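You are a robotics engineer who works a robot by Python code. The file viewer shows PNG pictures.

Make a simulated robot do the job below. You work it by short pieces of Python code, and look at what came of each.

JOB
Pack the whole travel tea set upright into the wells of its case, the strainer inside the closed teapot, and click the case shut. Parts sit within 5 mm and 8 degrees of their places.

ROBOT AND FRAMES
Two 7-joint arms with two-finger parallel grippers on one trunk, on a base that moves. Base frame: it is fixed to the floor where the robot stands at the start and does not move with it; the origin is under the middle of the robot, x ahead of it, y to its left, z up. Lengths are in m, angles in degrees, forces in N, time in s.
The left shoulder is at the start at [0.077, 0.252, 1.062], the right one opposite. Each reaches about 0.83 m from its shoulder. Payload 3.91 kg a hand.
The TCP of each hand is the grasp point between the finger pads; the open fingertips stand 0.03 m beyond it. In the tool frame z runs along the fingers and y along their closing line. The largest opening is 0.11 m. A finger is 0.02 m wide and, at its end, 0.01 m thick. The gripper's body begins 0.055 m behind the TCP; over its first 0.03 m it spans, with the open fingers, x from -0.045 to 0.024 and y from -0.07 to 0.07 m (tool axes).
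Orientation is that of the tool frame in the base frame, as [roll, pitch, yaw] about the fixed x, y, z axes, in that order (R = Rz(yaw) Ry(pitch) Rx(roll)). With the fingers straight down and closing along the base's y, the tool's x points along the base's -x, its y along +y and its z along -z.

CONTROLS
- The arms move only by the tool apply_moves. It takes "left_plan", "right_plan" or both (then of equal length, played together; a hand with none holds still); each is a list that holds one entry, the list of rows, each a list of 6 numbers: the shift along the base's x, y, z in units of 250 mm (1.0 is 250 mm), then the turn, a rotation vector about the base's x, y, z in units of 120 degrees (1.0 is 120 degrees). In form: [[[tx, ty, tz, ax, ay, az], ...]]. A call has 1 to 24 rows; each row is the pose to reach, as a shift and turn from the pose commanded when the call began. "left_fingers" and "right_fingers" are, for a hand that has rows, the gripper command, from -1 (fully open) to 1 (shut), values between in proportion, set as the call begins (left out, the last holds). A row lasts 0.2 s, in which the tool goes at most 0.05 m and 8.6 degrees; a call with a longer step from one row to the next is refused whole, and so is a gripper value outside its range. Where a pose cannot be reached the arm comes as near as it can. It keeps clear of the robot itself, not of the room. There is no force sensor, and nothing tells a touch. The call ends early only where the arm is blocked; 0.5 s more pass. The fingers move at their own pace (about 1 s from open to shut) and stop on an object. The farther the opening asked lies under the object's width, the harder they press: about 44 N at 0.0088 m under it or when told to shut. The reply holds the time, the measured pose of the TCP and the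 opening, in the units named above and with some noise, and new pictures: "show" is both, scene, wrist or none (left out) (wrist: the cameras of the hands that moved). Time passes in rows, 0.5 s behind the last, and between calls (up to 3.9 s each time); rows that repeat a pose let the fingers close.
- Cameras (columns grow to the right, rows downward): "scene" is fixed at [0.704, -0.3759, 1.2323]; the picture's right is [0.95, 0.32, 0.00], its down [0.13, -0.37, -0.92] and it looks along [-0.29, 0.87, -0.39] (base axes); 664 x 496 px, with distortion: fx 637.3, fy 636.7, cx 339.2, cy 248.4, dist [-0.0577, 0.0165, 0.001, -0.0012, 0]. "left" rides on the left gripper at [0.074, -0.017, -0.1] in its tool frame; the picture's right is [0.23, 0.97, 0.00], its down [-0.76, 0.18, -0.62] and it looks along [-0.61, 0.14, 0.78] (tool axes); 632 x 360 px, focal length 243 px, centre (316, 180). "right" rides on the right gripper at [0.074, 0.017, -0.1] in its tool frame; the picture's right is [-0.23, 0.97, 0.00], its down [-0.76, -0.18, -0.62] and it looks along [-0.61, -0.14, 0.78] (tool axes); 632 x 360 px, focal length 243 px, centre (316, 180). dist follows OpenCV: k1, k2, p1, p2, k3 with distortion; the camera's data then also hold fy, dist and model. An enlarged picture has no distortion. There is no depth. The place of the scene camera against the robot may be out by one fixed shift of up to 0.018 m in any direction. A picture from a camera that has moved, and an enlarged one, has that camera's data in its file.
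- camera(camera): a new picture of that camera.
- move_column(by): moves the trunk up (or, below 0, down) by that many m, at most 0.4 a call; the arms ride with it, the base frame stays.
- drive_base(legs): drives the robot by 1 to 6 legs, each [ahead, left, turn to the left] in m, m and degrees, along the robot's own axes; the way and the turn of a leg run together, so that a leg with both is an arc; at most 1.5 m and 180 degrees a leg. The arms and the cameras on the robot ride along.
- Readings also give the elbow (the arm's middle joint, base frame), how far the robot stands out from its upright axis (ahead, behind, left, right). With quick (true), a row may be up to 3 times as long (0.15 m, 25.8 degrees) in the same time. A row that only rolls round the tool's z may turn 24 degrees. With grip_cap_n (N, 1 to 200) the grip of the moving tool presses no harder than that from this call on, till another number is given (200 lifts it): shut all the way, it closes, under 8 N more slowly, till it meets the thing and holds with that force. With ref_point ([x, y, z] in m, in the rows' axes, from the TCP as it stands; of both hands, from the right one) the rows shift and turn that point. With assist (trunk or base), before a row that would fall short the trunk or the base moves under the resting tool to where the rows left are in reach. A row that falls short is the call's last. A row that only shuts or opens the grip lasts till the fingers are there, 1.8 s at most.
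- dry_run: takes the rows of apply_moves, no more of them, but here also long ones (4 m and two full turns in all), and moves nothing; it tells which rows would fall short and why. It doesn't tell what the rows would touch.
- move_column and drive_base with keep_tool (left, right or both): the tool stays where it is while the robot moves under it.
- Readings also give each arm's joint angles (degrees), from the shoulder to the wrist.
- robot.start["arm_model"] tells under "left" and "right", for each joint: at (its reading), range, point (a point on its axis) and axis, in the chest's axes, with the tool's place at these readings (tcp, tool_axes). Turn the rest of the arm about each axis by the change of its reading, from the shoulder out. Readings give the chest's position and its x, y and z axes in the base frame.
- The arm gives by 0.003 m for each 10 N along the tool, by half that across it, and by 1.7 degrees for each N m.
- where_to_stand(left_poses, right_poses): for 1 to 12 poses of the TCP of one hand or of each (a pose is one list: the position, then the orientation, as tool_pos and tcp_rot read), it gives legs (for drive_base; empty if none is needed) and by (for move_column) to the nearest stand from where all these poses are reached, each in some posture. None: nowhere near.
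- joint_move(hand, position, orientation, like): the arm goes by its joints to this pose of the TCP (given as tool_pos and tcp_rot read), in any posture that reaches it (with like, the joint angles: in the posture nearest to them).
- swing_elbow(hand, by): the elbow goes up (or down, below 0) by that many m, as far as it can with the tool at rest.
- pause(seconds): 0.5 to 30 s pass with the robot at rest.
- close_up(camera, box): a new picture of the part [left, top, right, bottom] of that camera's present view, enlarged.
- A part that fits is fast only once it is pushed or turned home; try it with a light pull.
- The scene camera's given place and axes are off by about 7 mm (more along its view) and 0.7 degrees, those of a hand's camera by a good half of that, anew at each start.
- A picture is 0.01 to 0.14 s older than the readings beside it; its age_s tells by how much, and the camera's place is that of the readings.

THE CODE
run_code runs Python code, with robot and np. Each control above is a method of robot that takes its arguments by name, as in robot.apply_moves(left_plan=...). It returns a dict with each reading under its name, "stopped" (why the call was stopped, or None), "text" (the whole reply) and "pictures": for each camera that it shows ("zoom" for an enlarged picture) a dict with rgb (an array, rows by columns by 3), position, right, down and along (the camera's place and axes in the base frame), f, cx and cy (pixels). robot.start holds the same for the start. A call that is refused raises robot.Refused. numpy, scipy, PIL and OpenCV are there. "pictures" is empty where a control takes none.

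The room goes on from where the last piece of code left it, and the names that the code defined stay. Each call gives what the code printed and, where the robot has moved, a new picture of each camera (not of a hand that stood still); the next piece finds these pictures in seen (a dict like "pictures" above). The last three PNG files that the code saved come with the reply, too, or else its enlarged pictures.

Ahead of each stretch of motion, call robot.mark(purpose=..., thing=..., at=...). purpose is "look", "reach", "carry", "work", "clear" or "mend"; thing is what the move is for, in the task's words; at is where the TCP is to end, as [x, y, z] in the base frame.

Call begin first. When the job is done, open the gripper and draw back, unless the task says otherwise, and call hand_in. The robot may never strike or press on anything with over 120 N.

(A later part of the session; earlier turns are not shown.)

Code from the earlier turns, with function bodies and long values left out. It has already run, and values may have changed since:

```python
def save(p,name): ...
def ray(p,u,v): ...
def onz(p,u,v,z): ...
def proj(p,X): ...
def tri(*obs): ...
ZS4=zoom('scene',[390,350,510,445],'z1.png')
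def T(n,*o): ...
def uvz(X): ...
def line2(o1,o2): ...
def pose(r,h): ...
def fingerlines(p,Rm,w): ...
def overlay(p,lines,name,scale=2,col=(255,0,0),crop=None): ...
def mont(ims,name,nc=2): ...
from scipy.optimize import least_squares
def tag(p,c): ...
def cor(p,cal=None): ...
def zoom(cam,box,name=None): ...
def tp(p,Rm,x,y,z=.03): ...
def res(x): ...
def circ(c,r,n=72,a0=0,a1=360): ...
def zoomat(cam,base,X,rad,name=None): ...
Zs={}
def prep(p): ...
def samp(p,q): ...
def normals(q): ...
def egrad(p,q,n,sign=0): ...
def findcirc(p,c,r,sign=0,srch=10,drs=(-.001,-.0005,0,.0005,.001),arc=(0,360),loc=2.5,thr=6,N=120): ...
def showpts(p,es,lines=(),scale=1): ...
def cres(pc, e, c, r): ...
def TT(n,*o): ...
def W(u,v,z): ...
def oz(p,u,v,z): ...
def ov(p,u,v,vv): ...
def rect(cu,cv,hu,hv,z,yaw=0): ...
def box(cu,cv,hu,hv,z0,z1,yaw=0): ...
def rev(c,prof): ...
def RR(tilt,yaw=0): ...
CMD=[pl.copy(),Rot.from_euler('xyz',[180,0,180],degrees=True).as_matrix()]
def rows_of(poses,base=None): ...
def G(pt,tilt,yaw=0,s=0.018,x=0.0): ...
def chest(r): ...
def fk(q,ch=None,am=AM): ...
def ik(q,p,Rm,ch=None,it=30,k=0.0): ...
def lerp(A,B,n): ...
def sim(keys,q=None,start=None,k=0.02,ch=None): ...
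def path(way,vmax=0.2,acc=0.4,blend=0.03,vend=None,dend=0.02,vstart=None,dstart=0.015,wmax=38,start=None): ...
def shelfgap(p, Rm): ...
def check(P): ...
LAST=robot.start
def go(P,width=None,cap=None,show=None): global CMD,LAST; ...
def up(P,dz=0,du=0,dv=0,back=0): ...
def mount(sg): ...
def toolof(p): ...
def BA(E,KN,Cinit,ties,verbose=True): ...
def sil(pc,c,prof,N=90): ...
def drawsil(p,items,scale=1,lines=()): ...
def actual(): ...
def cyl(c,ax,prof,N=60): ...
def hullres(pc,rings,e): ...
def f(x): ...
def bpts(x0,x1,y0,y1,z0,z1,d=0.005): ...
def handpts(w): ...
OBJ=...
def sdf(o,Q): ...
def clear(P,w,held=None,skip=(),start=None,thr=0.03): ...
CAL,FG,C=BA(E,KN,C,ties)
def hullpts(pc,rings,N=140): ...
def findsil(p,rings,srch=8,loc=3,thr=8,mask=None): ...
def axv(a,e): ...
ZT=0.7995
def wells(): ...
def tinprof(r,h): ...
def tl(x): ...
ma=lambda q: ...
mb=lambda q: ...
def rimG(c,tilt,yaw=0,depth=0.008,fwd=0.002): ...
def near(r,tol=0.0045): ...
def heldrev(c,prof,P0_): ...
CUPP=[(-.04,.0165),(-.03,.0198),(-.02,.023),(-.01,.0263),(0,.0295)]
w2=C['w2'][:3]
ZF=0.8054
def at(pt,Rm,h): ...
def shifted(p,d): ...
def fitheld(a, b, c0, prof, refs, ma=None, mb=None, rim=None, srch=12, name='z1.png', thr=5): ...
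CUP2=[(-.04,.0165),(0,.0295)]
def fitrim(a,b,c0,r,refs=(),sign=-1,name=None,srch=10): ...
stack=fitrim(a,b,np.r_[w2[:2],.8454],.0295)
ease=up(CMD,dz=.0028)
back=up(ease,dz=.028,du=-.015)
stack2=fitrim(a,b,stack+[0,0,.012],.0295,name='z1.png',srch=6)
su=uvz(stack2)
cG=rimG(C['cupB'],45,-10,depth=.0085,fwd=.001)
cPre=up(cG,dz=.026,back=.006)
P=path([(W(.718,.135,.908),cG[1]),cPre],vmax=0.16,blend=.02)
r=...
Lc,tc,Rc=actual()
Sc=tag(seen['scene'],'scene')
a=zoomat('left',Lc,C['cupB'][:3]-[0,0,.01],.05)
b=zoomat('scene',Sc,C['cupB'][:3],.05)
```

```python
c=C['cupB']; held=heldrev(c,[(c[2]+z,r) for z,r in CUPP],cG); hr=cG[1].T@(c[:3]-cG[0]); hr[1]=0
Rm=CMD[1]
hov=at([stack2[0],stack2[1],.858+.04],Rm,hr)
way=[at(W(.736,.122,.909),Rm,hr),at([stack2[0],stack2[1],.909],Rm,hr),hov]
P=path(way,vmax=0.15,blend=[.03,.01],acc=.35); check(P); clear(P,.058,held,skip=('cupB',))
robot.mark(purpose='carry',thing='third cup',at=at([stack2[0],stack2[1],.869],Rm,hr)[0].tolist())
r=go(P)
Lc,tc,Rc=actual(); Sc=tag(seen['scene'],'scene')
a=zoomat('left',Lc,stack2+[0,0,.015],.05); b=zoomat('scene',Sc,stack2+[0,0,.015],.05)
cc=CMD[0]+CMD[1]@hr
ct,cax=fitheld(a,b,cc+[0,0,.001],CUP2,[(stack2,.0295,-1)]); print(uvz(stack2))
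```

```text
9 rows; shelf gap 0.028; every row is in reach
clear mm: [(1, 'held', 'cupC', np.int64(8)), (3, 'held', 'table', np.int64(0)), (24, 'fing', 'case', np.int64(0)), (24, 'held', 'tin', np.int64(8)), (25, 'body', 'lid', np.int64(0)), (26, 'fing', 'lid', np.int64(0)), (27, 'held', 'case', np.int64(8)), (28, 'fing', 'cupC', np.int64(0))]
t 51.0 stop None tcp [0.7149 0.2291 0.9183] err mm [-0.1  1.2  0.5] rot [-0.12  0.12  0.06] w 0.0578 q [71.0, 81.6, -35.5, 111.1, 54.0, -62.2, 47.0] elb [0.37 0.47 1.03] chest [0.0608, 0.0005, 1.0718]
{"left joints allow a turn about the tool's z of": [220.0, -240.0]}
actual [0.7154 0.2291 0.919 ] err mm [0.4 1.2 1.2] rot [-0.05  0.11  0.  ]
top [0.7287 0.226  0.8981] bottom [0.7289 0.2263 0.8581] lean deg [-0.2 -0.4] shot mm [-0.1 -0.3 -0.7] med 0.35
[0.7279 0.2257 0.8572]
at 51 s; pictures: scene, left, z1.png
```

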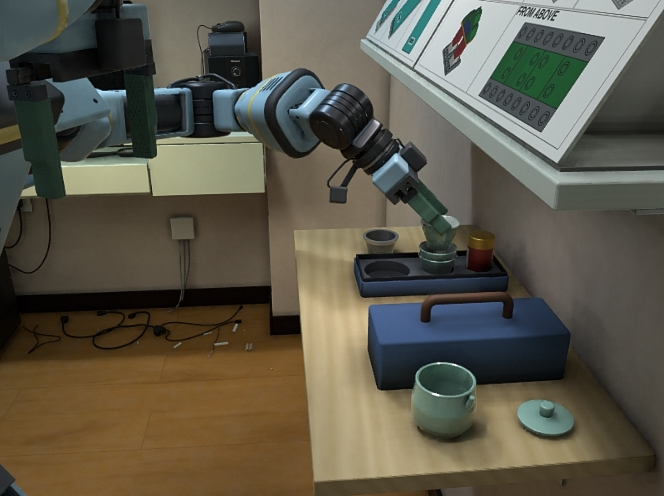

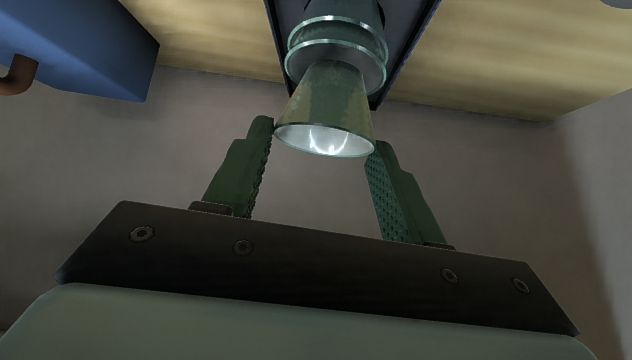

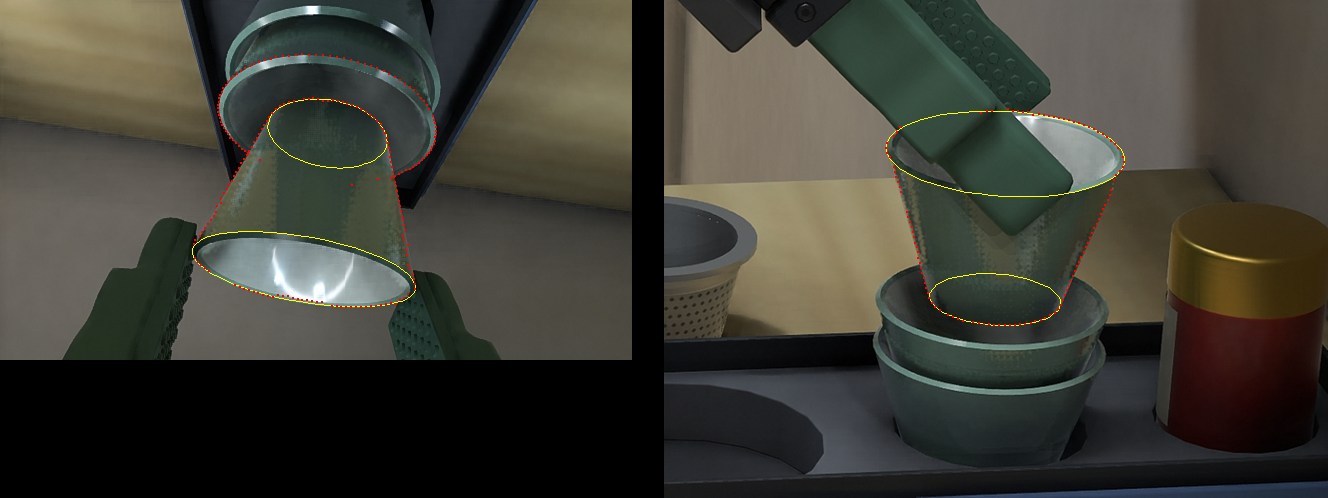

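```python
tgt=up(CMD,du=-.0005,dv=-.0003,dz=0.8695-0.8981)
robot.mark(purpose='carry',thing='third cup',at=tgt[0].tolist())
r=go(path([tgt],vmax=0.045,vend=0.02,dend=0.006))
if near(r):
    back=up(CMD,dz=.03,du=-.03)
    robot.mark(purpose='clear',thing='third cup',at=back[0].tolist())
    r=go([tuple(CMD)]*2+path([back],vmax=0.12),width=0.084)
Lc,tc,Rc=actual(); Sc=tag(robot.camera(camera='scene')['pictures']['scene'],'scene')
b=zoomat('scene',Sc,w2+[0,0,.03],.05); a=zoomat('left',Lc,w2+[0,0,.03],.05)
stack3=fitrim(a,b,stack2+[0,0,.012],.0295,name='z1.png',srch=6)
sp=TT('spout',(ZS4,445,246),(Zs['pot','R'],270,288)); d=uvz(sp-C['pot'][:3]); print(d,np.hypot(*d[:2]),np.degrees(np.arctan2(d[1],d[0])))
OBJ.pop('cupB'); su=uvz(stack3); OBJ['cupC']=('cyl',su[0],su[1],.0295,ZT,.869); su=uvz(sp); OBJ['spout']=('cyl',su[0],su[1],.005,.838,su[2]+.001)
OBJ['pot']=('cyl',.6548,-.1094,.0335,ZT,.8551); OBJ['lid']=('box',.7085,.0005,.1115,.0465,ZT,.8612); OBJ['handle']=('box',.7085,.0005,.056,.006,.86,.895)
for yaw in (-30,-15,0,10):
  for tilt in (30,40):
    g=rimG(C['pot'],tilt,yaw,depth=.021,fwd=.003); print(yaw,tilt,end=' '); clear([g],.084,start=up(g,dz=.04))
```

```text
t 52.2 stop None tcp [0.7149 0.2287 0.8903] err mm [0.4 1.  1.1] rot [-0.12  0.12  0.16] w 0.0578 q [67.8, 81.3, -36.9, 110.8, 50.5, -58.8, 49.5] elb [0.36 0.47 1.02] chest [0.0607, 0.0005, 1.0718]
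{"left joints allow a turn about the tool's z of": [220.0, -240.0]}
t 54.0 stop None tcp [0.6852 0.2281 0.9192] err mm [0.7 0.4 0. ] rot [-0.12  0.12  0.16] w 0.0838 q [67.6, 87.4, -35.3, 118.0, 53.7, -60.3, 53.3] elb [0.35 0.48 1.05] chest [0.0607, 0.0005, 1.0718]
{"left joints allow a turn about the tool's z of": [220.0, -120.0]}
actual [0.6853 0.2289 0.92  ] err mm [0.8 1.2 0.8] rot [-0.1   0.03 -0.02]
rim [0.7273 0.2225 0.8705] shot [-1.3 -3.3 -0. ] med 0.47
spout [0.6709 0.1536 0.8534] [ 0.674  -0.1396  0.8534] [0.1 0.1]
[ 0.0192 -0.0302 -0.0018] 0.03580726590495341 -57.62621926162494
-30 30 clear mm: [(5, 'fing', 'lid', np.int64(0)), (8, 'fing', 'pot', np.int64(0)), (20, 'body', 'handle', np.int64(0)), (23, 'fing', 'spout', np.int64(0))]
-30 40 clear mm: [(2, 'fing', 'lid', np.int64(0)), (8, 'fing', 'pot', np.int64(0)), (19, 'body', 'handle', np.int64(0)), (24, 'fing', 'spout', np.int64(0)), (29, 'body', 'lid', np.int64(0))]
-15 30 clear mm: [(3, 'fing', 'lid', np.int64(0)), (8, 'fing', 'pot', np.int64(0)), (14, 'fing', 'spout', np.int64(0))]
-15 40 clear mm: [(1, 'fing', 'lid', np.int64(0)), (8, 'fing', 'pot', np.int64(0)), (14, 'fing', 'spout', np.int64(0)), (29, 'body', 'lid', np.int64(0))]
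0 30 clear mm: [(4, 'fing', 'lid', np.int64(0)), (7, 'fing', 'spout', np.int64(0)), (8, 'fing', 'pot', np.int64(0))]
0 40 clear mm: [(4, 'fing', 'lid', np.int64(0)), (7, 'fing', 'spout', np.int64(0)), (8, 'fing', 'pot', np.int64(0)), (29, 'body', 'lid', np.int64(0))]
10 30 clear mm: [(4, 'fing', 'spout', np.int64(0)), (6, 'fing', 'lid', np.int64(0)), (8, 'fing', 'pot', np.int64(0))]
10 40 clear mm: [(4, 'fing', 'spout', np.int64(0)), (7, 'fing', 'lid', np.int64(0)), (8, 'fing', 'pot', np.int64(0))]
at 54 s; pictures: scene, left, z1.png
```

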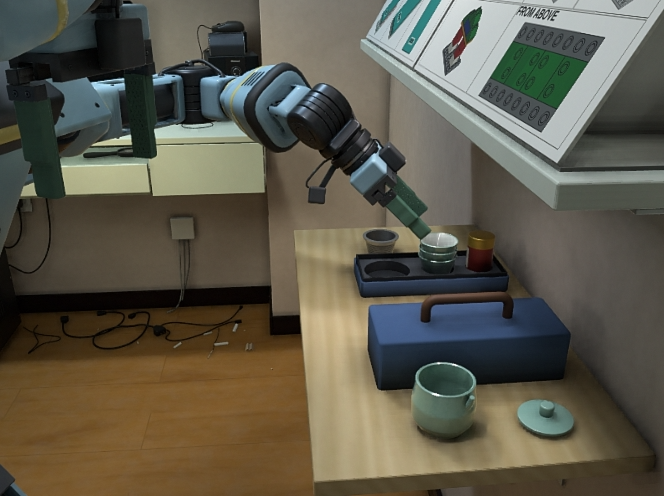

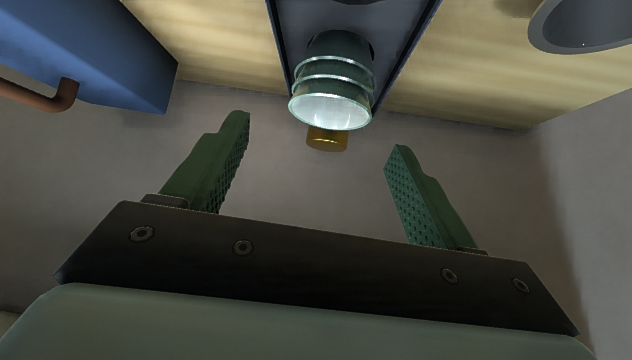

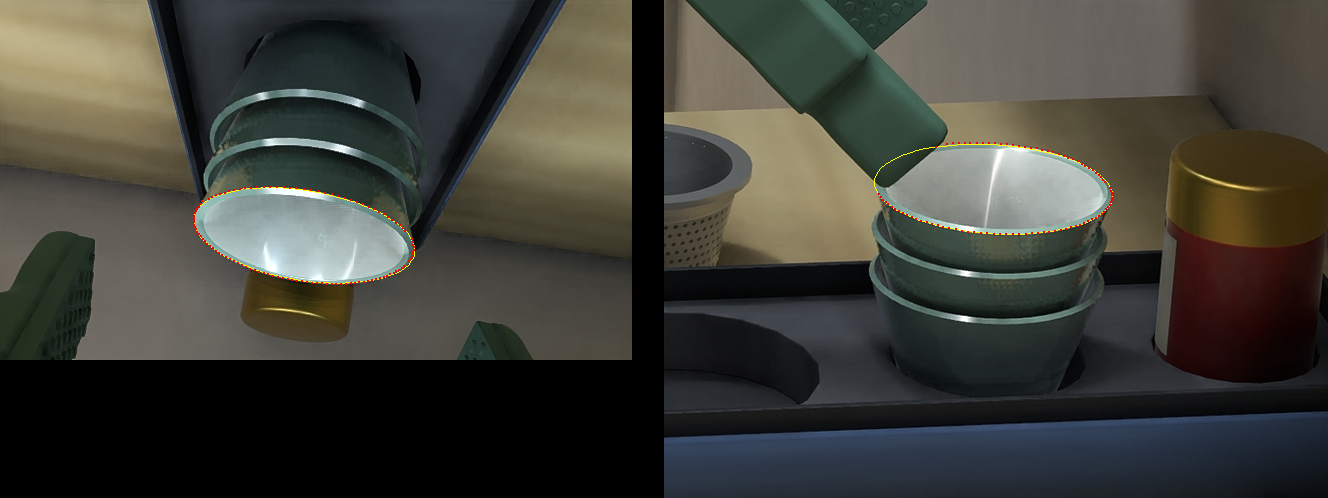

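```python
OBJ['cupC']=('cyl',.7278,.2258,.0295,ZT,.869)
for yaw in (-35,-45,-55):
  for tilt in (25,30):
    g=rimG(C['pot'],tilt,yaw,depth=.021,fwd=.003); print(yaw,tilt,round(shelfgap(*up(g,dz=.04)),3),end=' '); clear([g],.082,start=up(g,dz=.04))
pG=rimG(C['pot'],30,-45,depth=.021,fwd=.003); pPre=up(pG,dz=.042)
way=[(W(.60,.10,.935),RR(38,-25)),(W(.605,-.06,.935),RR(31,-42)),pPre]
P=path(way,vmax=0.2,blend=[.06,.04]); check(P); clear(P,.082)
sim(P[2::3]+[pG],q=np.array(LAST['left_joint angles']))
```

```text
-35 25 0.019 clear mm: [(7, 'fing', 'pot', np.int64(0)), (9, 'fing', 'lid', np.int64(0)), (23, 'body', 'handle', np.int64(0)), (25, 'fing', 'spout', np.int64(0))]
-35 30 0.036 clear mm: [(7, 'fing', 'pot', np.int64(0)), (8, 'fing', 'lid', np.int64(0)), (18, 'body', 'handle', np.int64(0)), (25, 'fing', 'spout', np.int64(0))]
-45 25 0.012 clear mm: [(7, 'fing', 'pot', np.int64(0)), (14, 'fing', 'lid', np.int64(0)), (24, 'body', 'handle', np.int64(0))]
-45 30 0.026 clear mm: [(7, 'fing', 'pot', np.int64(0)), (12, 'fing', 'lid', np.int64(0)), (19, 'body', 'handle', np.int64(0))]
-55 25 0.003 clear mm: [(7, 'fing', 'pot', np.int64(0)), (20, 'fing', 'lid', np.int64(0)), (28, 'body', 'handle', np.int64(0))]
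-55 30 0.016 clear mm: [(7, 'fing', 'pot', np.int64(0)), (17, 'fing', 'lid', np.int64(0)), (22, 'body', 'handle', np.int64(0))]
13 rows; shelf gap 0.025; every row is in reach
clear mm: [(10, 'fing', 'handle', np.int64(9)), (22, 'fing', 'pot', np.int64(12)), (26, 'fing', 'cupC', np.int64(1)), (28, 'fing', 'lid', np.int64(11))]
[0.6511 0.1772 0.9254] [ 71.  82. -34. 124.  55. -69.  51.] 0.0 elb [0.36 0.47 1.03] wr [0.528 0.212 1.066]
[0.6044 0.0782 0.9343] [ 83.  65. -39. 128.  57. -86.  48.] 0.0 elb [0.42 0.41 0.98] wr [0.502 0.13  1.086]
[ 0.6048 -0.0324  0.9346] [ 96.  47. -50. 116.  58. -92.  41.] 0.0 elb [0.48 0.31 0.97] wr [0.526 0.031 1.095]
[ 0.648  -0.1026  0.9098] [101.  36. -58.  97.  58. -85.  31.] 0.0 elb [0.49 0.24 0.97] wr [ 0.58  -0.036  1.074]
[ 0.6524 -0.107   0.8651] [ 99.  36. -62.  95.  56. -79.  31.] 0.0 elb [0.49 0.25 0.96] wr [ 0.585 -0.04   1.03 ]
at 54 s; pictures: scene
```

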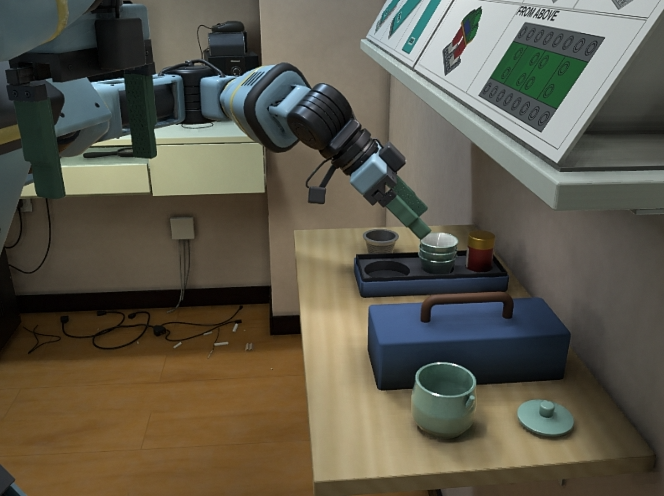

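```python
pG=rimG(C['pot'],31,-42,depth=.021,fwd=.003); pPre=up(pG,dz=.04)
way=[(W(.59,.11,.94),RR(39,-22)),(W(.595,-.075,.94),RR(32,-39)),pPre]
P=path(way,vmax=0.2,blend=[.07,.035]); check(P); clear(P,.082)
robot.mark(purpose='reach',thing='teapot',at=pG[0].tolist())
r=go(P)
Lc,tc,Rc=actual(); Sc=tag(seen['scene'],'scene')
a=zoomat('left',Lc,C['pot'][:3]-[0,0,.01],.07); b=zoomat('scene',Sc,C['pot'][:3]+[0,0,.0],.06)
mont([overlay(cor(p),[circ(C['pot'][:3],.0309)]+fingerlines(*CMD,.086),None,1) for p in (a,b)],'z1.png')
```

```text
13 rows; shelf gap 0.032; every row is in reach
clear mm: [(20, 'fing', 'pot', np.int64(12)), (25, 'fing', 'handle', np.int64(8)), (27, 'fing', 'cupC', np.int64(0)), (29, 'fing', 'lid', np.int64(11))]
t 57.0 stop None tcp [ 0.6535 -0.1065  0.9041] err mm [ 1.6  0.3 -0.9] rot [ 0.19 -0.04  0.  ] w 0.0838 q [96.4, 32.6, -51.8, 96.9, 52.3, -88.5, 31.4] elb [0.48 0.23 0.95] chest [0.0607, 0.0004, 1.0718]
{"left joints allow a turn about the tool's z of": [210.0, -190.0]}
actual [ 0.6525 -0.1061  0.9035] err mm [ 0.5  0.7 -1.5] rot [ 0.26  0.18 -0.1 ]
at 57 s; pictures: scene, left, z1.png
```

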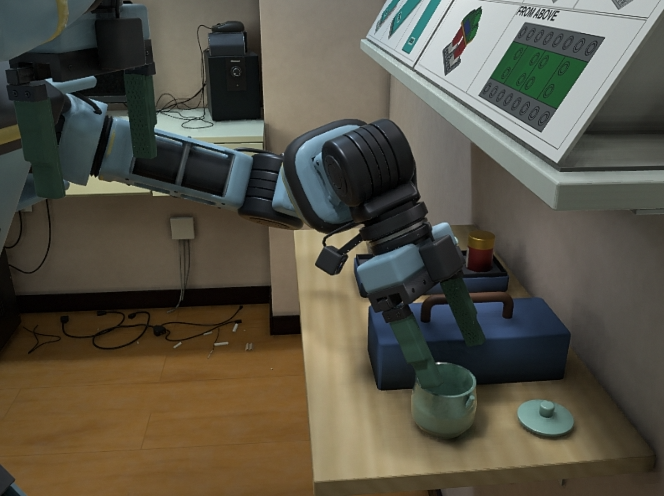

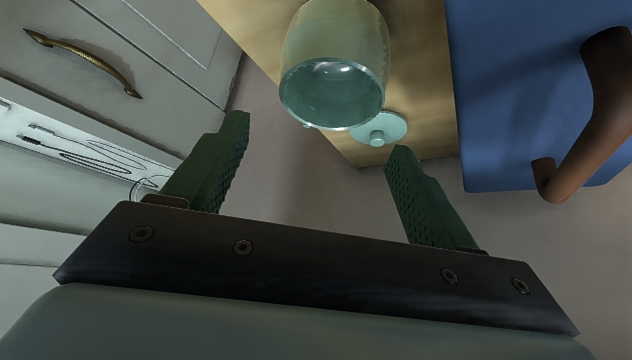

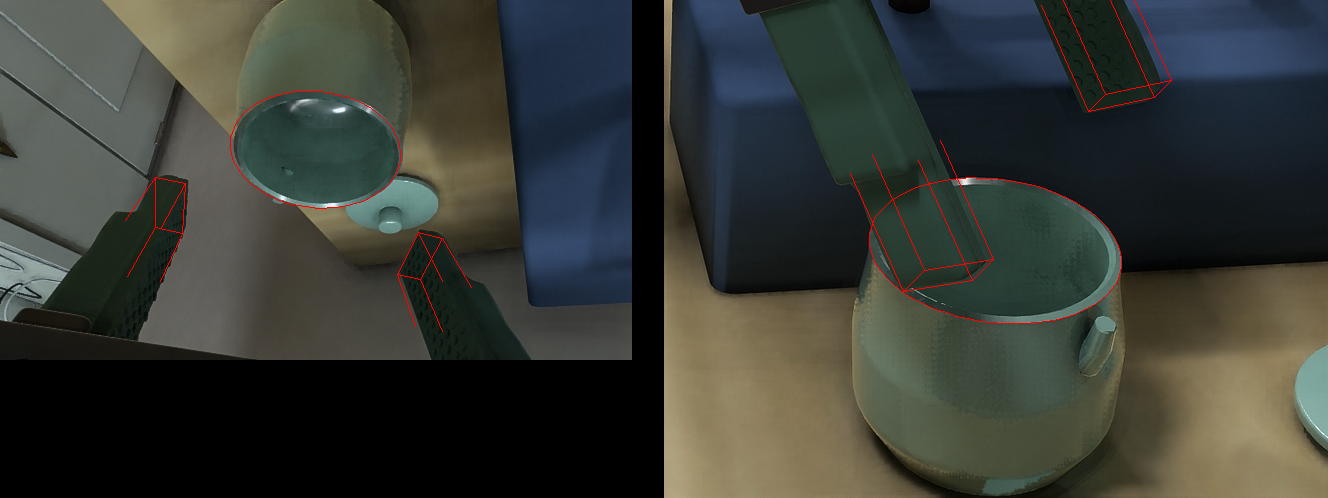

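```python
L5=Lc; Z5={'plid':zoom('left',[330,95,435,160]),'lid':zoom('left',[400,0,632,215]),'pot':a}
robot.mark(purpose='reach',thing='teapot',at=pG[0].tolist())
r=go(path([pG],vmax=0.06))
if near(r): r=go([tuple(CMD)],width=0,cap=25)
Lc,tc,Rc=actual(); Sc=tag(seen['scene'],'scene')
a=zoomat('left',Lc,C['pot'][:3]-[0,0,.02],.06); b=zoomat('scene',Sc,C['pot'][:3]-[0,0,.015],.055)
mont([overlay(cor(p),[circ(C['pot'][:3],.0309)]+fingerlines(*CMD,.066),None,1) for p in (a,b)],'z1.png')
```

```text
t 58.3 stop None tcp [ 0.6541 -0.1072  0.8681] err mm [ 2.2 -0.5  3.1] rot [ 0.19 -0.04  0.  ] w 0.0838 q [92.6, 32.9, -52.8, 96.4, 49.5, -84.6, 31.2] elb [0.48 0.23 0.93] chest [0.0607, 0.0005, 1.0718]
{"left joints allow a turn about the tool's z of": [220.0, -190.0]}
t 59.8 stop None tcp [ 0.654  -0.1072  0.8681] err mm [ 2.1 -0.4  3.1] rot [ 0.13 -0.11  0.  ] w 0.0625 q [92.6, 32.9, -52.9, 96.4, 49.5, -84.6, 31.2] elb [0.48 0.23 0.93] chest [0.0607, 0.0005, 1.0718]
{"left joints allow a turn about the tool's z of": [220.0, -190.0]}
actual [ 0.6532 -0.1066  0.8673] err mm [1.3 0.2 2.3] rot [ 0.18  0.05 -0.03]
at 60 s; pictures: scene, left, z1.png
```

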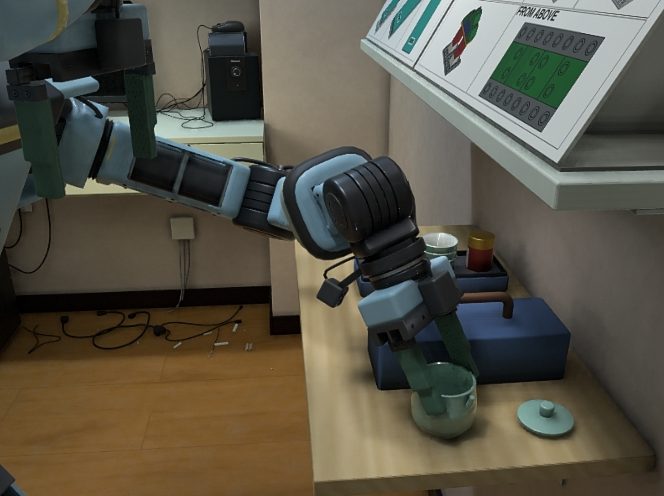

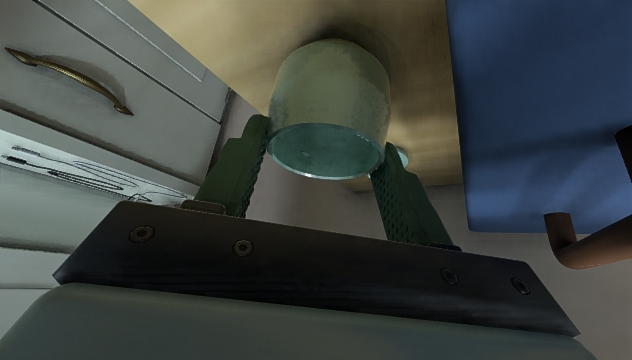

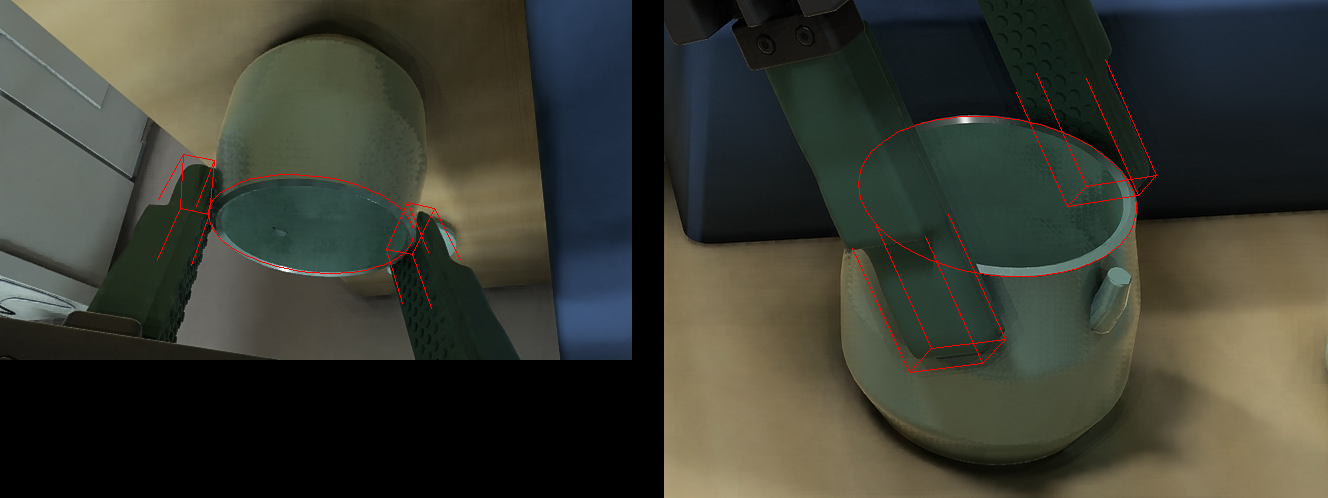

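```python
POTP=[(-.0556,.022),(-.052,.027),(-.046,.031),(-.038,.0335),(-.024,.0335),(0,.0309)]
act=up(CMD,dz=.002,du=.001)
c=C['pot']; held=np.vstack([heldrev(c,[(c[2]+z,r) for z,r in POTP],act),(sp+W(.002,-.003,0)-act[0])@act[1]]); hr=act[1].T@(c[:3]-act[0]); hr[1]=0
w1=C['w1'][:3]; Rm=RR(31,-8)
hov=at([w1[0],w1[1],.829+.0556],Rm,hr)
way=[at(W(.645,-.112,.895),CMD[1],hr),at(W(.595,-.085,.935),RR(31,-36),hr),at(W(.595,.06,.935),RR(31,-20),hr),at([w1[0],w1[1],.908],Rm,hr),hov]
P=path(way,vmax=0.17,blend=[.025,.03,.05,.02],acc=.35,vstart=.06,dstart=.01); check(P); clear(P,.0625,held,skip=('pot','spout'))
```

```text
17 rows; shelf gap 0.046; every row is in reach
clear mm: [(-2, 'held', 'case', np.int64(16)), (1, 'held', 'table', np.int64(0)), (14, 'held', 'cupC', np.int64(16)), (15, 'held', 'lid', np.int64(9)), (18, 'body', 'handle', np.int64(0)), (18, 'fing', 'lid', np.int64(0)), (25, 'held', 'handle', np.int64(7))]
at 60 s; pictures: scene
```

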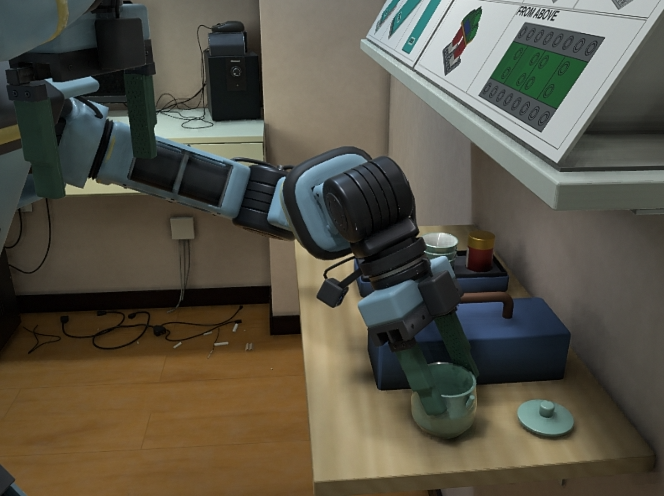

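```python
robot.mark(purpose='carry',thing='teapot',at=at([w1[0],w1[1],ZF+.0556],Rm,hr)[0].tolist())
r=go(P)
Lc,tc,Rc=actual(); Sc=tag(seen['scene'],'scene')
a=zoomat('left',Lc,w1+[0,0,.03],.06); b=zoomat('scene',Sc,w1+[0,0,.03],.055)
cc=CMD[0]+CMD[1]@hr
# pot profile check against the start pictures
POT2=[(-.0556,.0225),(-.0535,.0258),(-.049,.0297),(-.0445,.0318),(-.036,.0335),(-.025,.0335),(0,.0309)]
mont([drawsil(p,[(C['pot'][:3],POT2)]) for p in (ZS4,Z5['pot'])],'z2.png')
ct,cax=fitheld(a,b,cc,POT2,[(w1,.0348,1)]); print(uvz(w1))
```

```text
t 63.6 stop None tcp [0.649  0.2269 0.8967] err mm [1.3 0.1 0.2] rot [ 0.14 -0.22  0.1 ] w 0.0623 q [67.2, 84.7, -32.6, 118.4, 63.7, -73.6, 50.5] elb [0.35 0.48 1.04] chest [0.0608, 0.0005, 1.0716]
{"left joints allow a turn about the tool's z of": [220.0, -120.0]}
actual [0.6504 0.2276 0.8957] err mm [ 2.7  0.8 -0.7] rot [ 0.06 -0.12  0.1 ]
top [0.6525 0.2266 0.8827] bottom [0.6532 0.2273 0.8271] lean deg [-0.7 -0.8] shot mm [-0.1  0.1 -1.7] med 0.76
[0.6508 0.2264 0.8219]
at 64 s; pictures: scene, left, z2.png, z1.png
```

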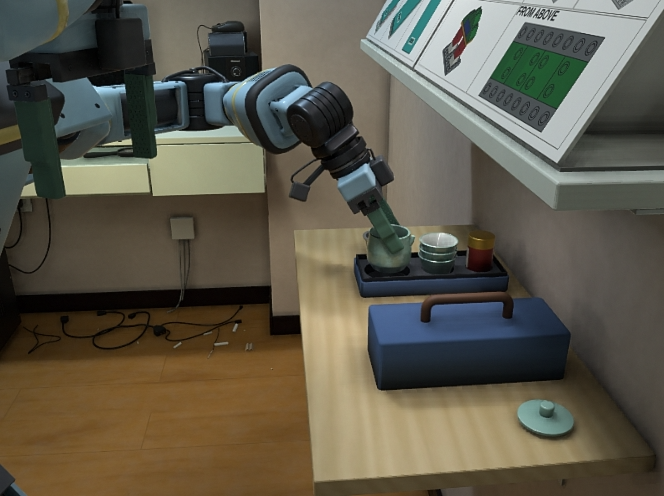

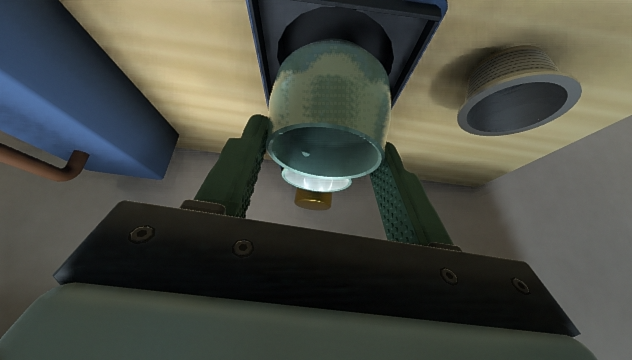

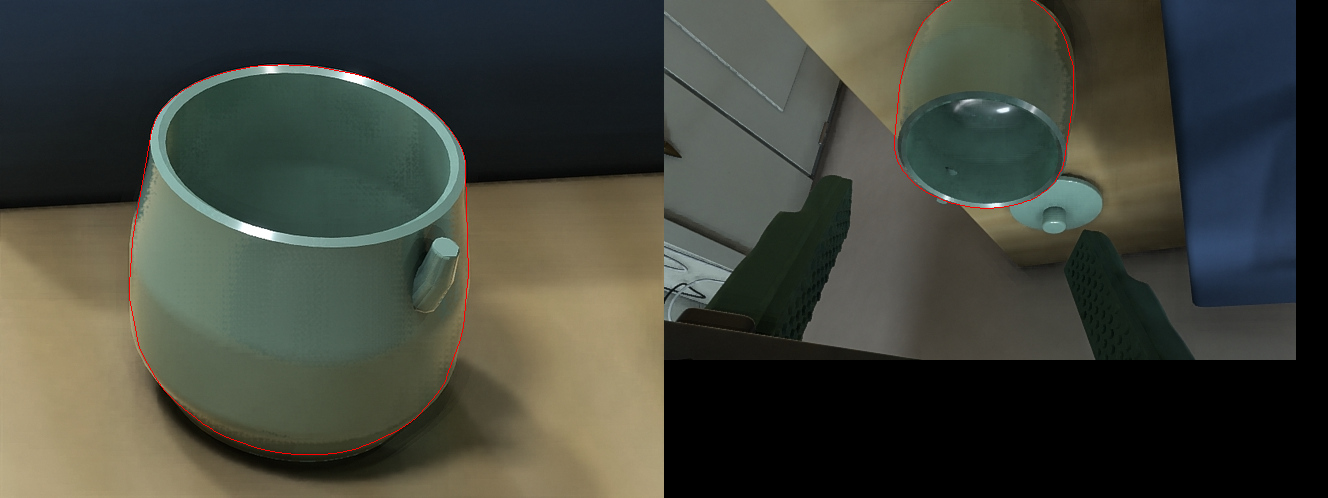

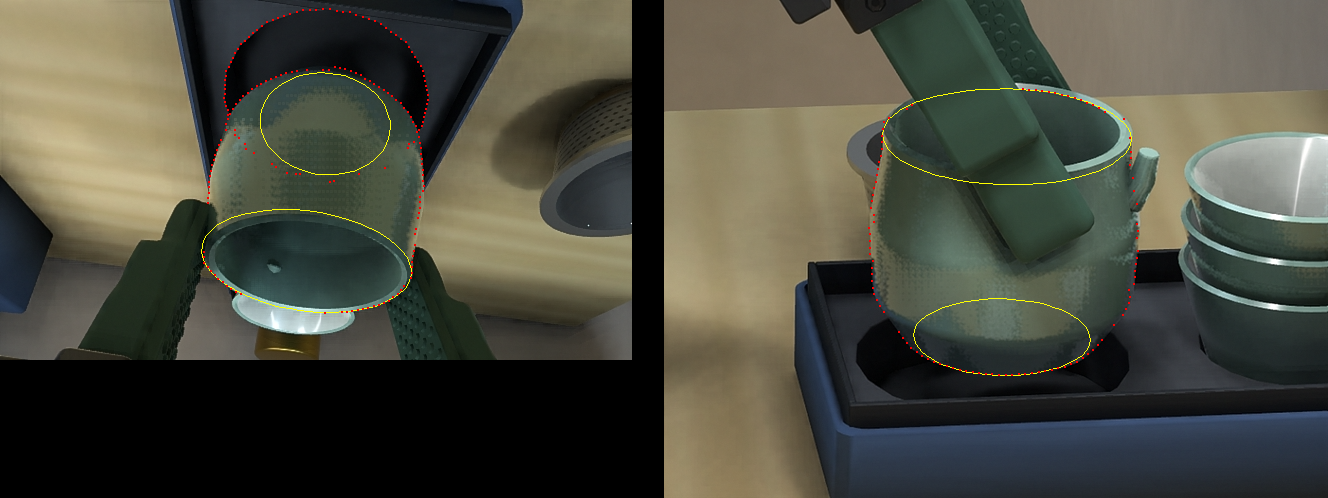

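```python
tgt=up(CMD,du=-.002,dv=-.0005,dz=-.0216)
robot.mark(purpose='carry',thing='teapot',at=tgt[0].tolist())
r=go(path([up(CMD,du=-.0018,dv=-.0005,dz=-.008),tgt],vmax=0.03,blend=.005))
Lc,tc,Rc=actual(); Sc=tag(seen['scene'],'scene')
a=zoomat('left',Lc,w1+[0,0,.02],.06); b=zoomat('scene',Sc,w1+[0,0,.02],.055)
mont([overlay(cor(p),[circ(np.r_[w1[:2],.8054+.056],.0309),circ(w1,.0348)],None,1) for p in (a,b)],'z1.png')
```

```text
t 65.1 stop None tcp [0.647  0.2265 0.8756] err mm [1.4 0.2 0.7] rot [ 0.16 -0.12  0.1 ] w 0.0623 q [64.7, 85.1, -34.0, 118.9, 61.4, -70.5, 52.3] elb [0.35 0.48 1.04] chest [0.0608, 0.0006, 1.0716]
{"left joints allow a turn about the tool's z of": [220.0, -120.0]}
actual [0.6472 0.2272 0.8763] err mm [1.6 0.9 1.4] rot [ 0.12 -0.2   0.14]
at 65 s; pictures: scene, left, z1.png
```

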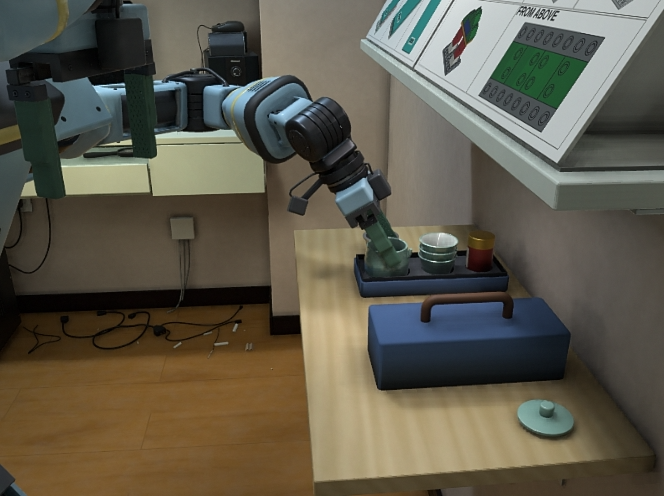

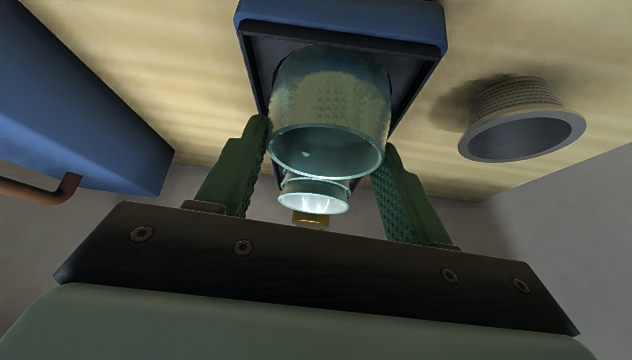

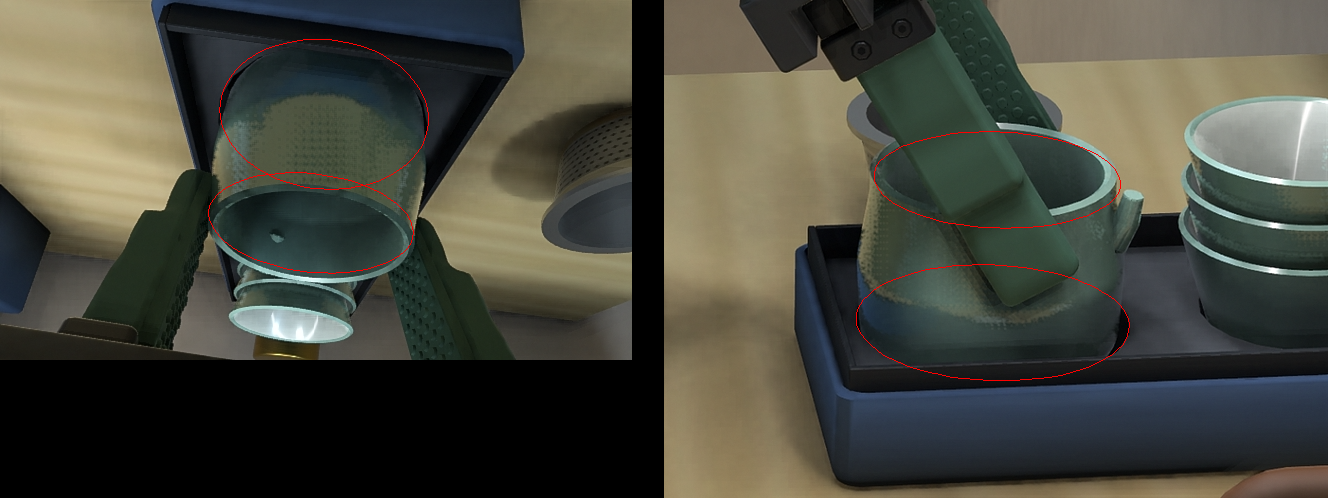

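```python
tgt=up(CMD,dz=-.002,du=.0004)
robot.mark(purpose='carry',thing='teapot',at=tgt[0].tolist())
r=go([tgt])
back=up(CMD,dz=.04,du=-.012)
robot.mark(purpose='clear',thing='teapot',at=back[0].tolist())
r=go([tuple(CMD)]*2+path([back],vmax=0.12),width=0.082)
Lc,tc,Rc=actual(); Sc=tag(seen['scene'],'scene')
a=zoomat('left',Lc,w1+[0,0,.03],.06); b=zoomat('scene',Sc,w1+[0,0,.03],.055)
potc=fitrim(a,b,np.r_[w1[:2],.862],.0309,name='z1.png',srch=8)
potci=fitrim(a,b,np.r_[w1[:2],.862],.0279,sign=1,name='z2.png',srch=8)
```

```text
t 65.6 stop None tcp [0.648  0.2265 0.8738] err mm [1.9 0.2 0.9] rot [ 0.23 -0.23  0.15] w 0.0623 q [64.5, 84.9, -34.1, 118.9, 61.0, -70.5, 52.5] elb [0.36 0.48 1.03] chest [0.0606, 0.0005, 1.0716]
{"left joints allow a turn about the tool's z of": [220.0, -120.0]}
t 67.4 stop None tcp [0.6357 0.2253 0.9134] err mm [ 1.6 -1.   0.5] rot [ 0.14 -0.22  0.1 ] w 0.0821 q [67.3, 87.3, -30.9, 121.9, 65.9, -74.9, 52.3] elb [0.35 0.48 1.05] chest [0.0607, 0.0005, 1.0716]
{"left joints allow a turn about the tool's z of": [220.0, -120.0]}
actual [0.6331 0.2253 0.9137] err mm [-1.  -1.   0.8] rot [ 0.13 -0.13  0.15]
rim [0.6497 0.2251 0.8616] shot [ 0.4 -0.3 -0.4] med 0.25
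rim [0.6497 0.2256 0.8615] shot [-0.2  0.2 -0.1] med 0.23
at 67 s; pictures: scene, left, z1.png, z2.png
```

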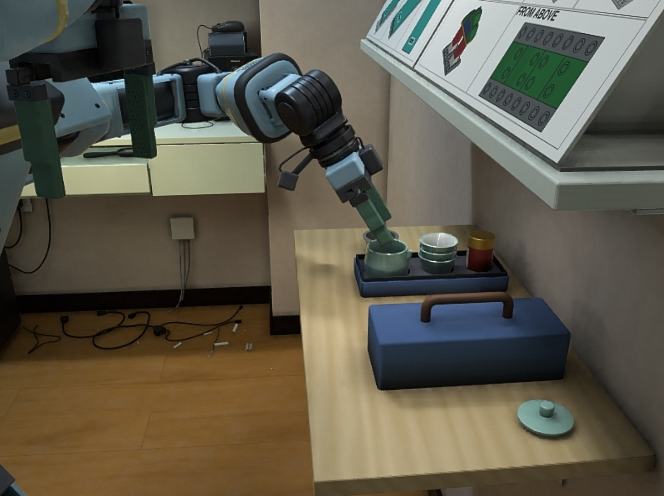

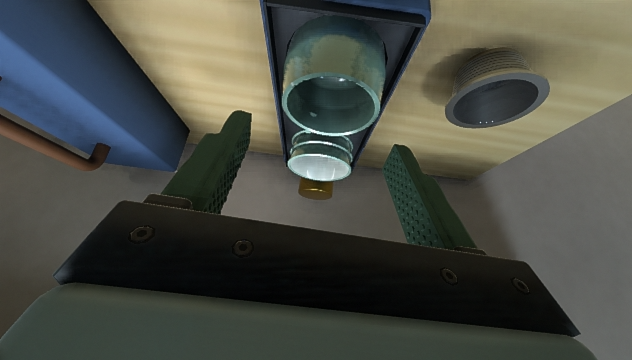

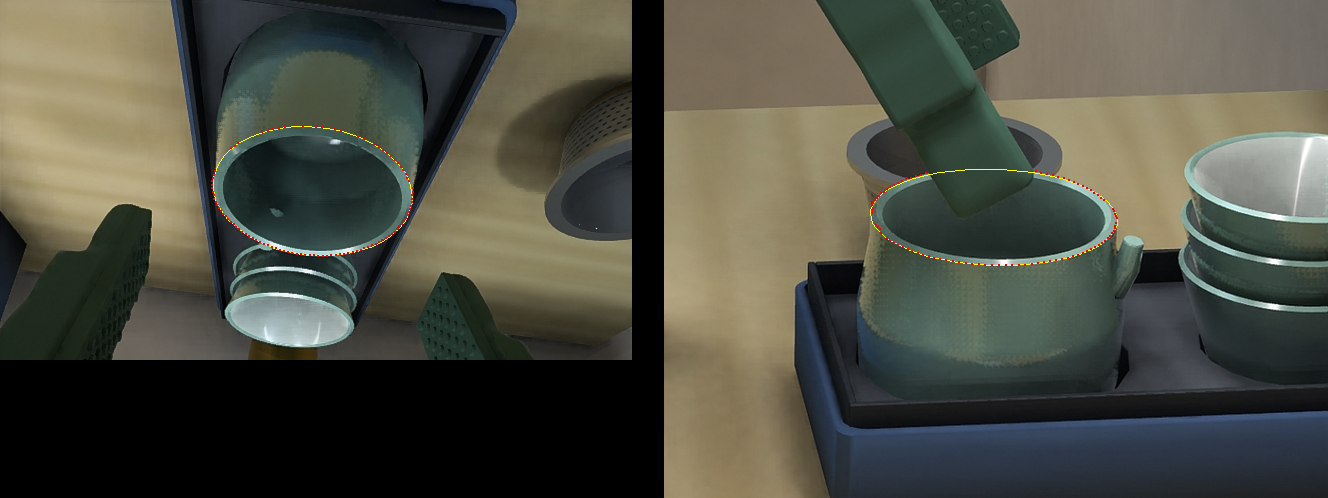

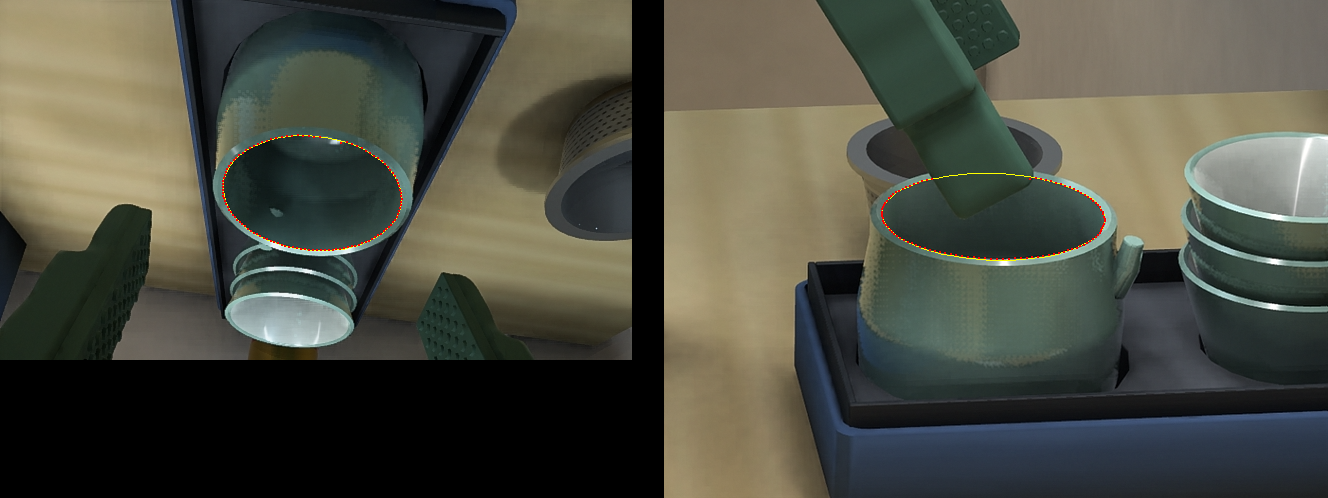

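```python
potc=(potc+potci)/2; su=uvz(potc); OBJ['pot']=('cyl',su[0],su[1],.0335,ZT,.8616); OBJ['spout']=('cyl',su[0]+.0327,su[1]-.0146,.005,.845,.861)
sG=rimG(C['str2'],25,0,depth=.0052,fwd=-.003); sPre=up(sG,dz=.018)
P=path([(W(.645,.33,.912),sG[1]),sPre],vmax=0.16,blend=.025); check(P); clear(P+[sG],.078)
robot.mark(purpose='reach',thing='strainer',at=sG[0].tolist())
r=go(P,width=0.076)
Lc,tc,Rc=actual(); Sc=tag(seen['scene'],'scene')
st=C['str2'][:3]
a=zoomat('left',Lc,st,.06); b=zoomat('scene',Sc,st+[0,0,.01],.05)
mont([overlay(cor(p),[circ(st,.0304)]+fingerlines(*CMD,.078),None,1) for p in (a,b)],'z1.png')
def handrel(a,c,r,sign):
    # where a known circle really is, as the hand camera sees it (height and radius kept by the prior)
    e=findcirc(a,c,r,sign=sign,srch=10,drs=(0,))
    s=least_squares(lambda x:np.r_[cres(cor(a),e,c+x,r)/1.5,x/.003],np.zeros(3),x_scale=.01,loss='cauchy',f_scale=.6)
    t,Rm=toolof(a); off=t-s.x-CMD[0]; print('true hand - commanded, mm (uvz):',np.round(uvz(off)*1000,1),'n',len(e),'med',round(float(np.median(np.abs(s.fun)))*1.5,2)); return off
off=handrel(a,st,.0249,1); off2=handrel(a,st,.0304,0)
```

```text
7 rows; shelf gap 0.042; every row is in reach
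clear mm: [(8, 'fing', 'str', np.int64(7)), (19, 'fing', 'pot', np.int64(3)), (21, 'fing', 'case', np.int64(7)), (27, 'fing', 'table', np.int64(7))]
t 69.2 stop None tcp [0.6515 0.3437 0.8756] err mm [-1.   0.6  0.2] rot [-0.27 -0.1  -0.33] w 0.0762 q [67.4, 99.4, -44.9, 108.4, 77.8, -59.3, 42.3] elb [0.31 0.5  1.1 ] chest [0.0596, 0.0003, 1.0776]
{"left joints allow a turn about the tool's z of": [210.0, -130.0]}
actual [0.6518 0.3447 0.8759] err mm [-0.7  1.5  0.5] rot [-0.24  0.04 -0.26]
true hand - commanded, mm (uvz): [-1.5  0.6  0.1] n 109 med 0.12
true hand - commanded, mm (uvz): [-1.5  0.6  0.1] n 120 med 0.15
at 69 s; pictures: scene, left, z1.png
```

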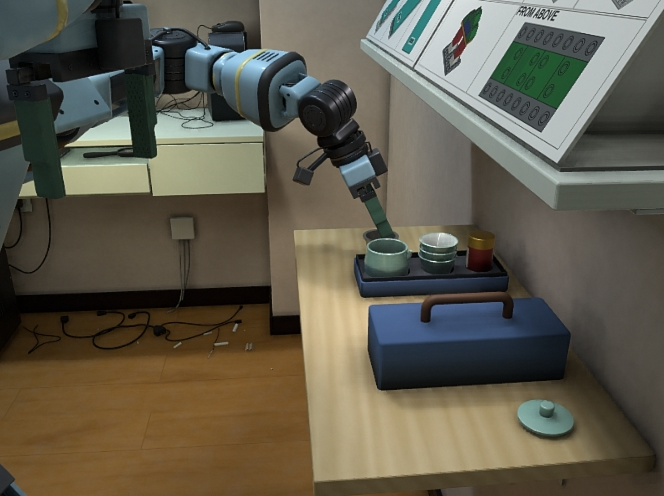

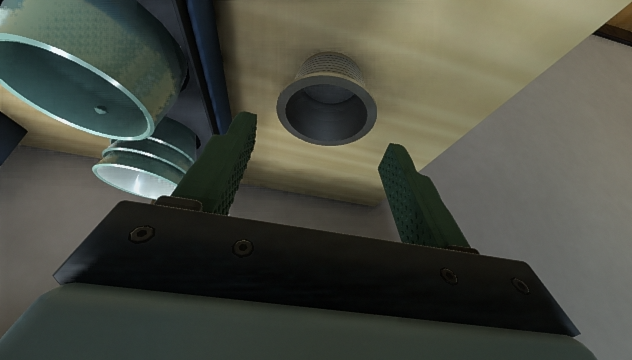

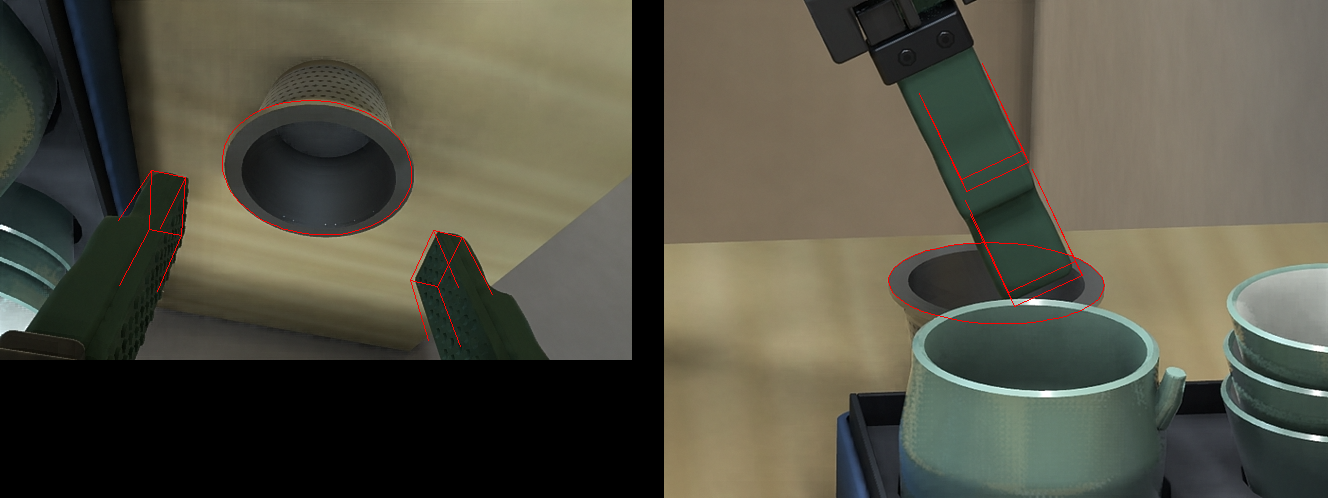

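```python
robot.mark(purpose='reach',thing='strainer',at=sG[0].tolist())
r=go(path([up(sG,du=.0012,dv=-.0005,dz=-.0005)],vmax=0.04))
Lc,tc,Rc=actual(); a=zoomat('left',Lc,st,.05)
off=handrel(a,st,.0249,1); act=(CMD[0]+off,CMD[1]); dd=uvz(act[0]-sG[0]); print('vs planned grip',dd*1000)
if near(r) and abs(dd[2])<.0013 and abs(dd[0])<.002:
    r=go([tuple(CMD)],width=0,cap=9)
    Lc,tc,Rc=actual(); a=zoomat('left',Lc,st,.05); off=handrel(a,st,.0249,1)
mont([overlay(cor(a),[circ(st,.0304)],None,2)],'z1.png',1)
```

```text
t 70.1 stop None tcp [0.6524 0.3416 0.8576] err mm [-1.3 -1.   0.7] rot [-0.27 -0.1  -0.33] w 0.0762 q [66.2, 98.2, -46.1, 108.0, 75.7, -57.4, 43.5] elb [0.31 0.5  1.1 ] chest [0.0595, 0.0003, 1.0776]
{"left joints allow a turn about the tool's z of": [210.0, -130.0]}
actual [0.6525 0.3416 0.8563] err mm [-1.2 -1.  -0.7] rot [-0.2   0.12 -0.37]
true hand - commanded, mm (uvz): [-1.7 -0.7  0.1] n 114 med 0.13
vs planned grip [-0.5321 -1.1516 -0.3938]
t 71.9 stop None tcp [0.6527 0.3417 0.8575] err mm [-1.  -0.9  0.6] rot [-0.27  0.1   0.27] w 0.0592 q [66.2, 98.0, -45.9, 107.9, 75.5, -57.8, 44.1] elb [0.32 0.5  1.1 ] chest [0.0595, 0.0003, 1.0776]
{"left joints allow a turn about the tool's z of": [210.0, -130.0]}
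actual [0.6535 0.3419 0.8574] err mm [-0.2 -0.7  0.5] rot [-0.15  0.05  0.16]
true hand - commanded, mm (uvz): [-1.1  0.9  0.2] n 120 med 0.21
at 72 s; pictures: scene, left, z1.png
```

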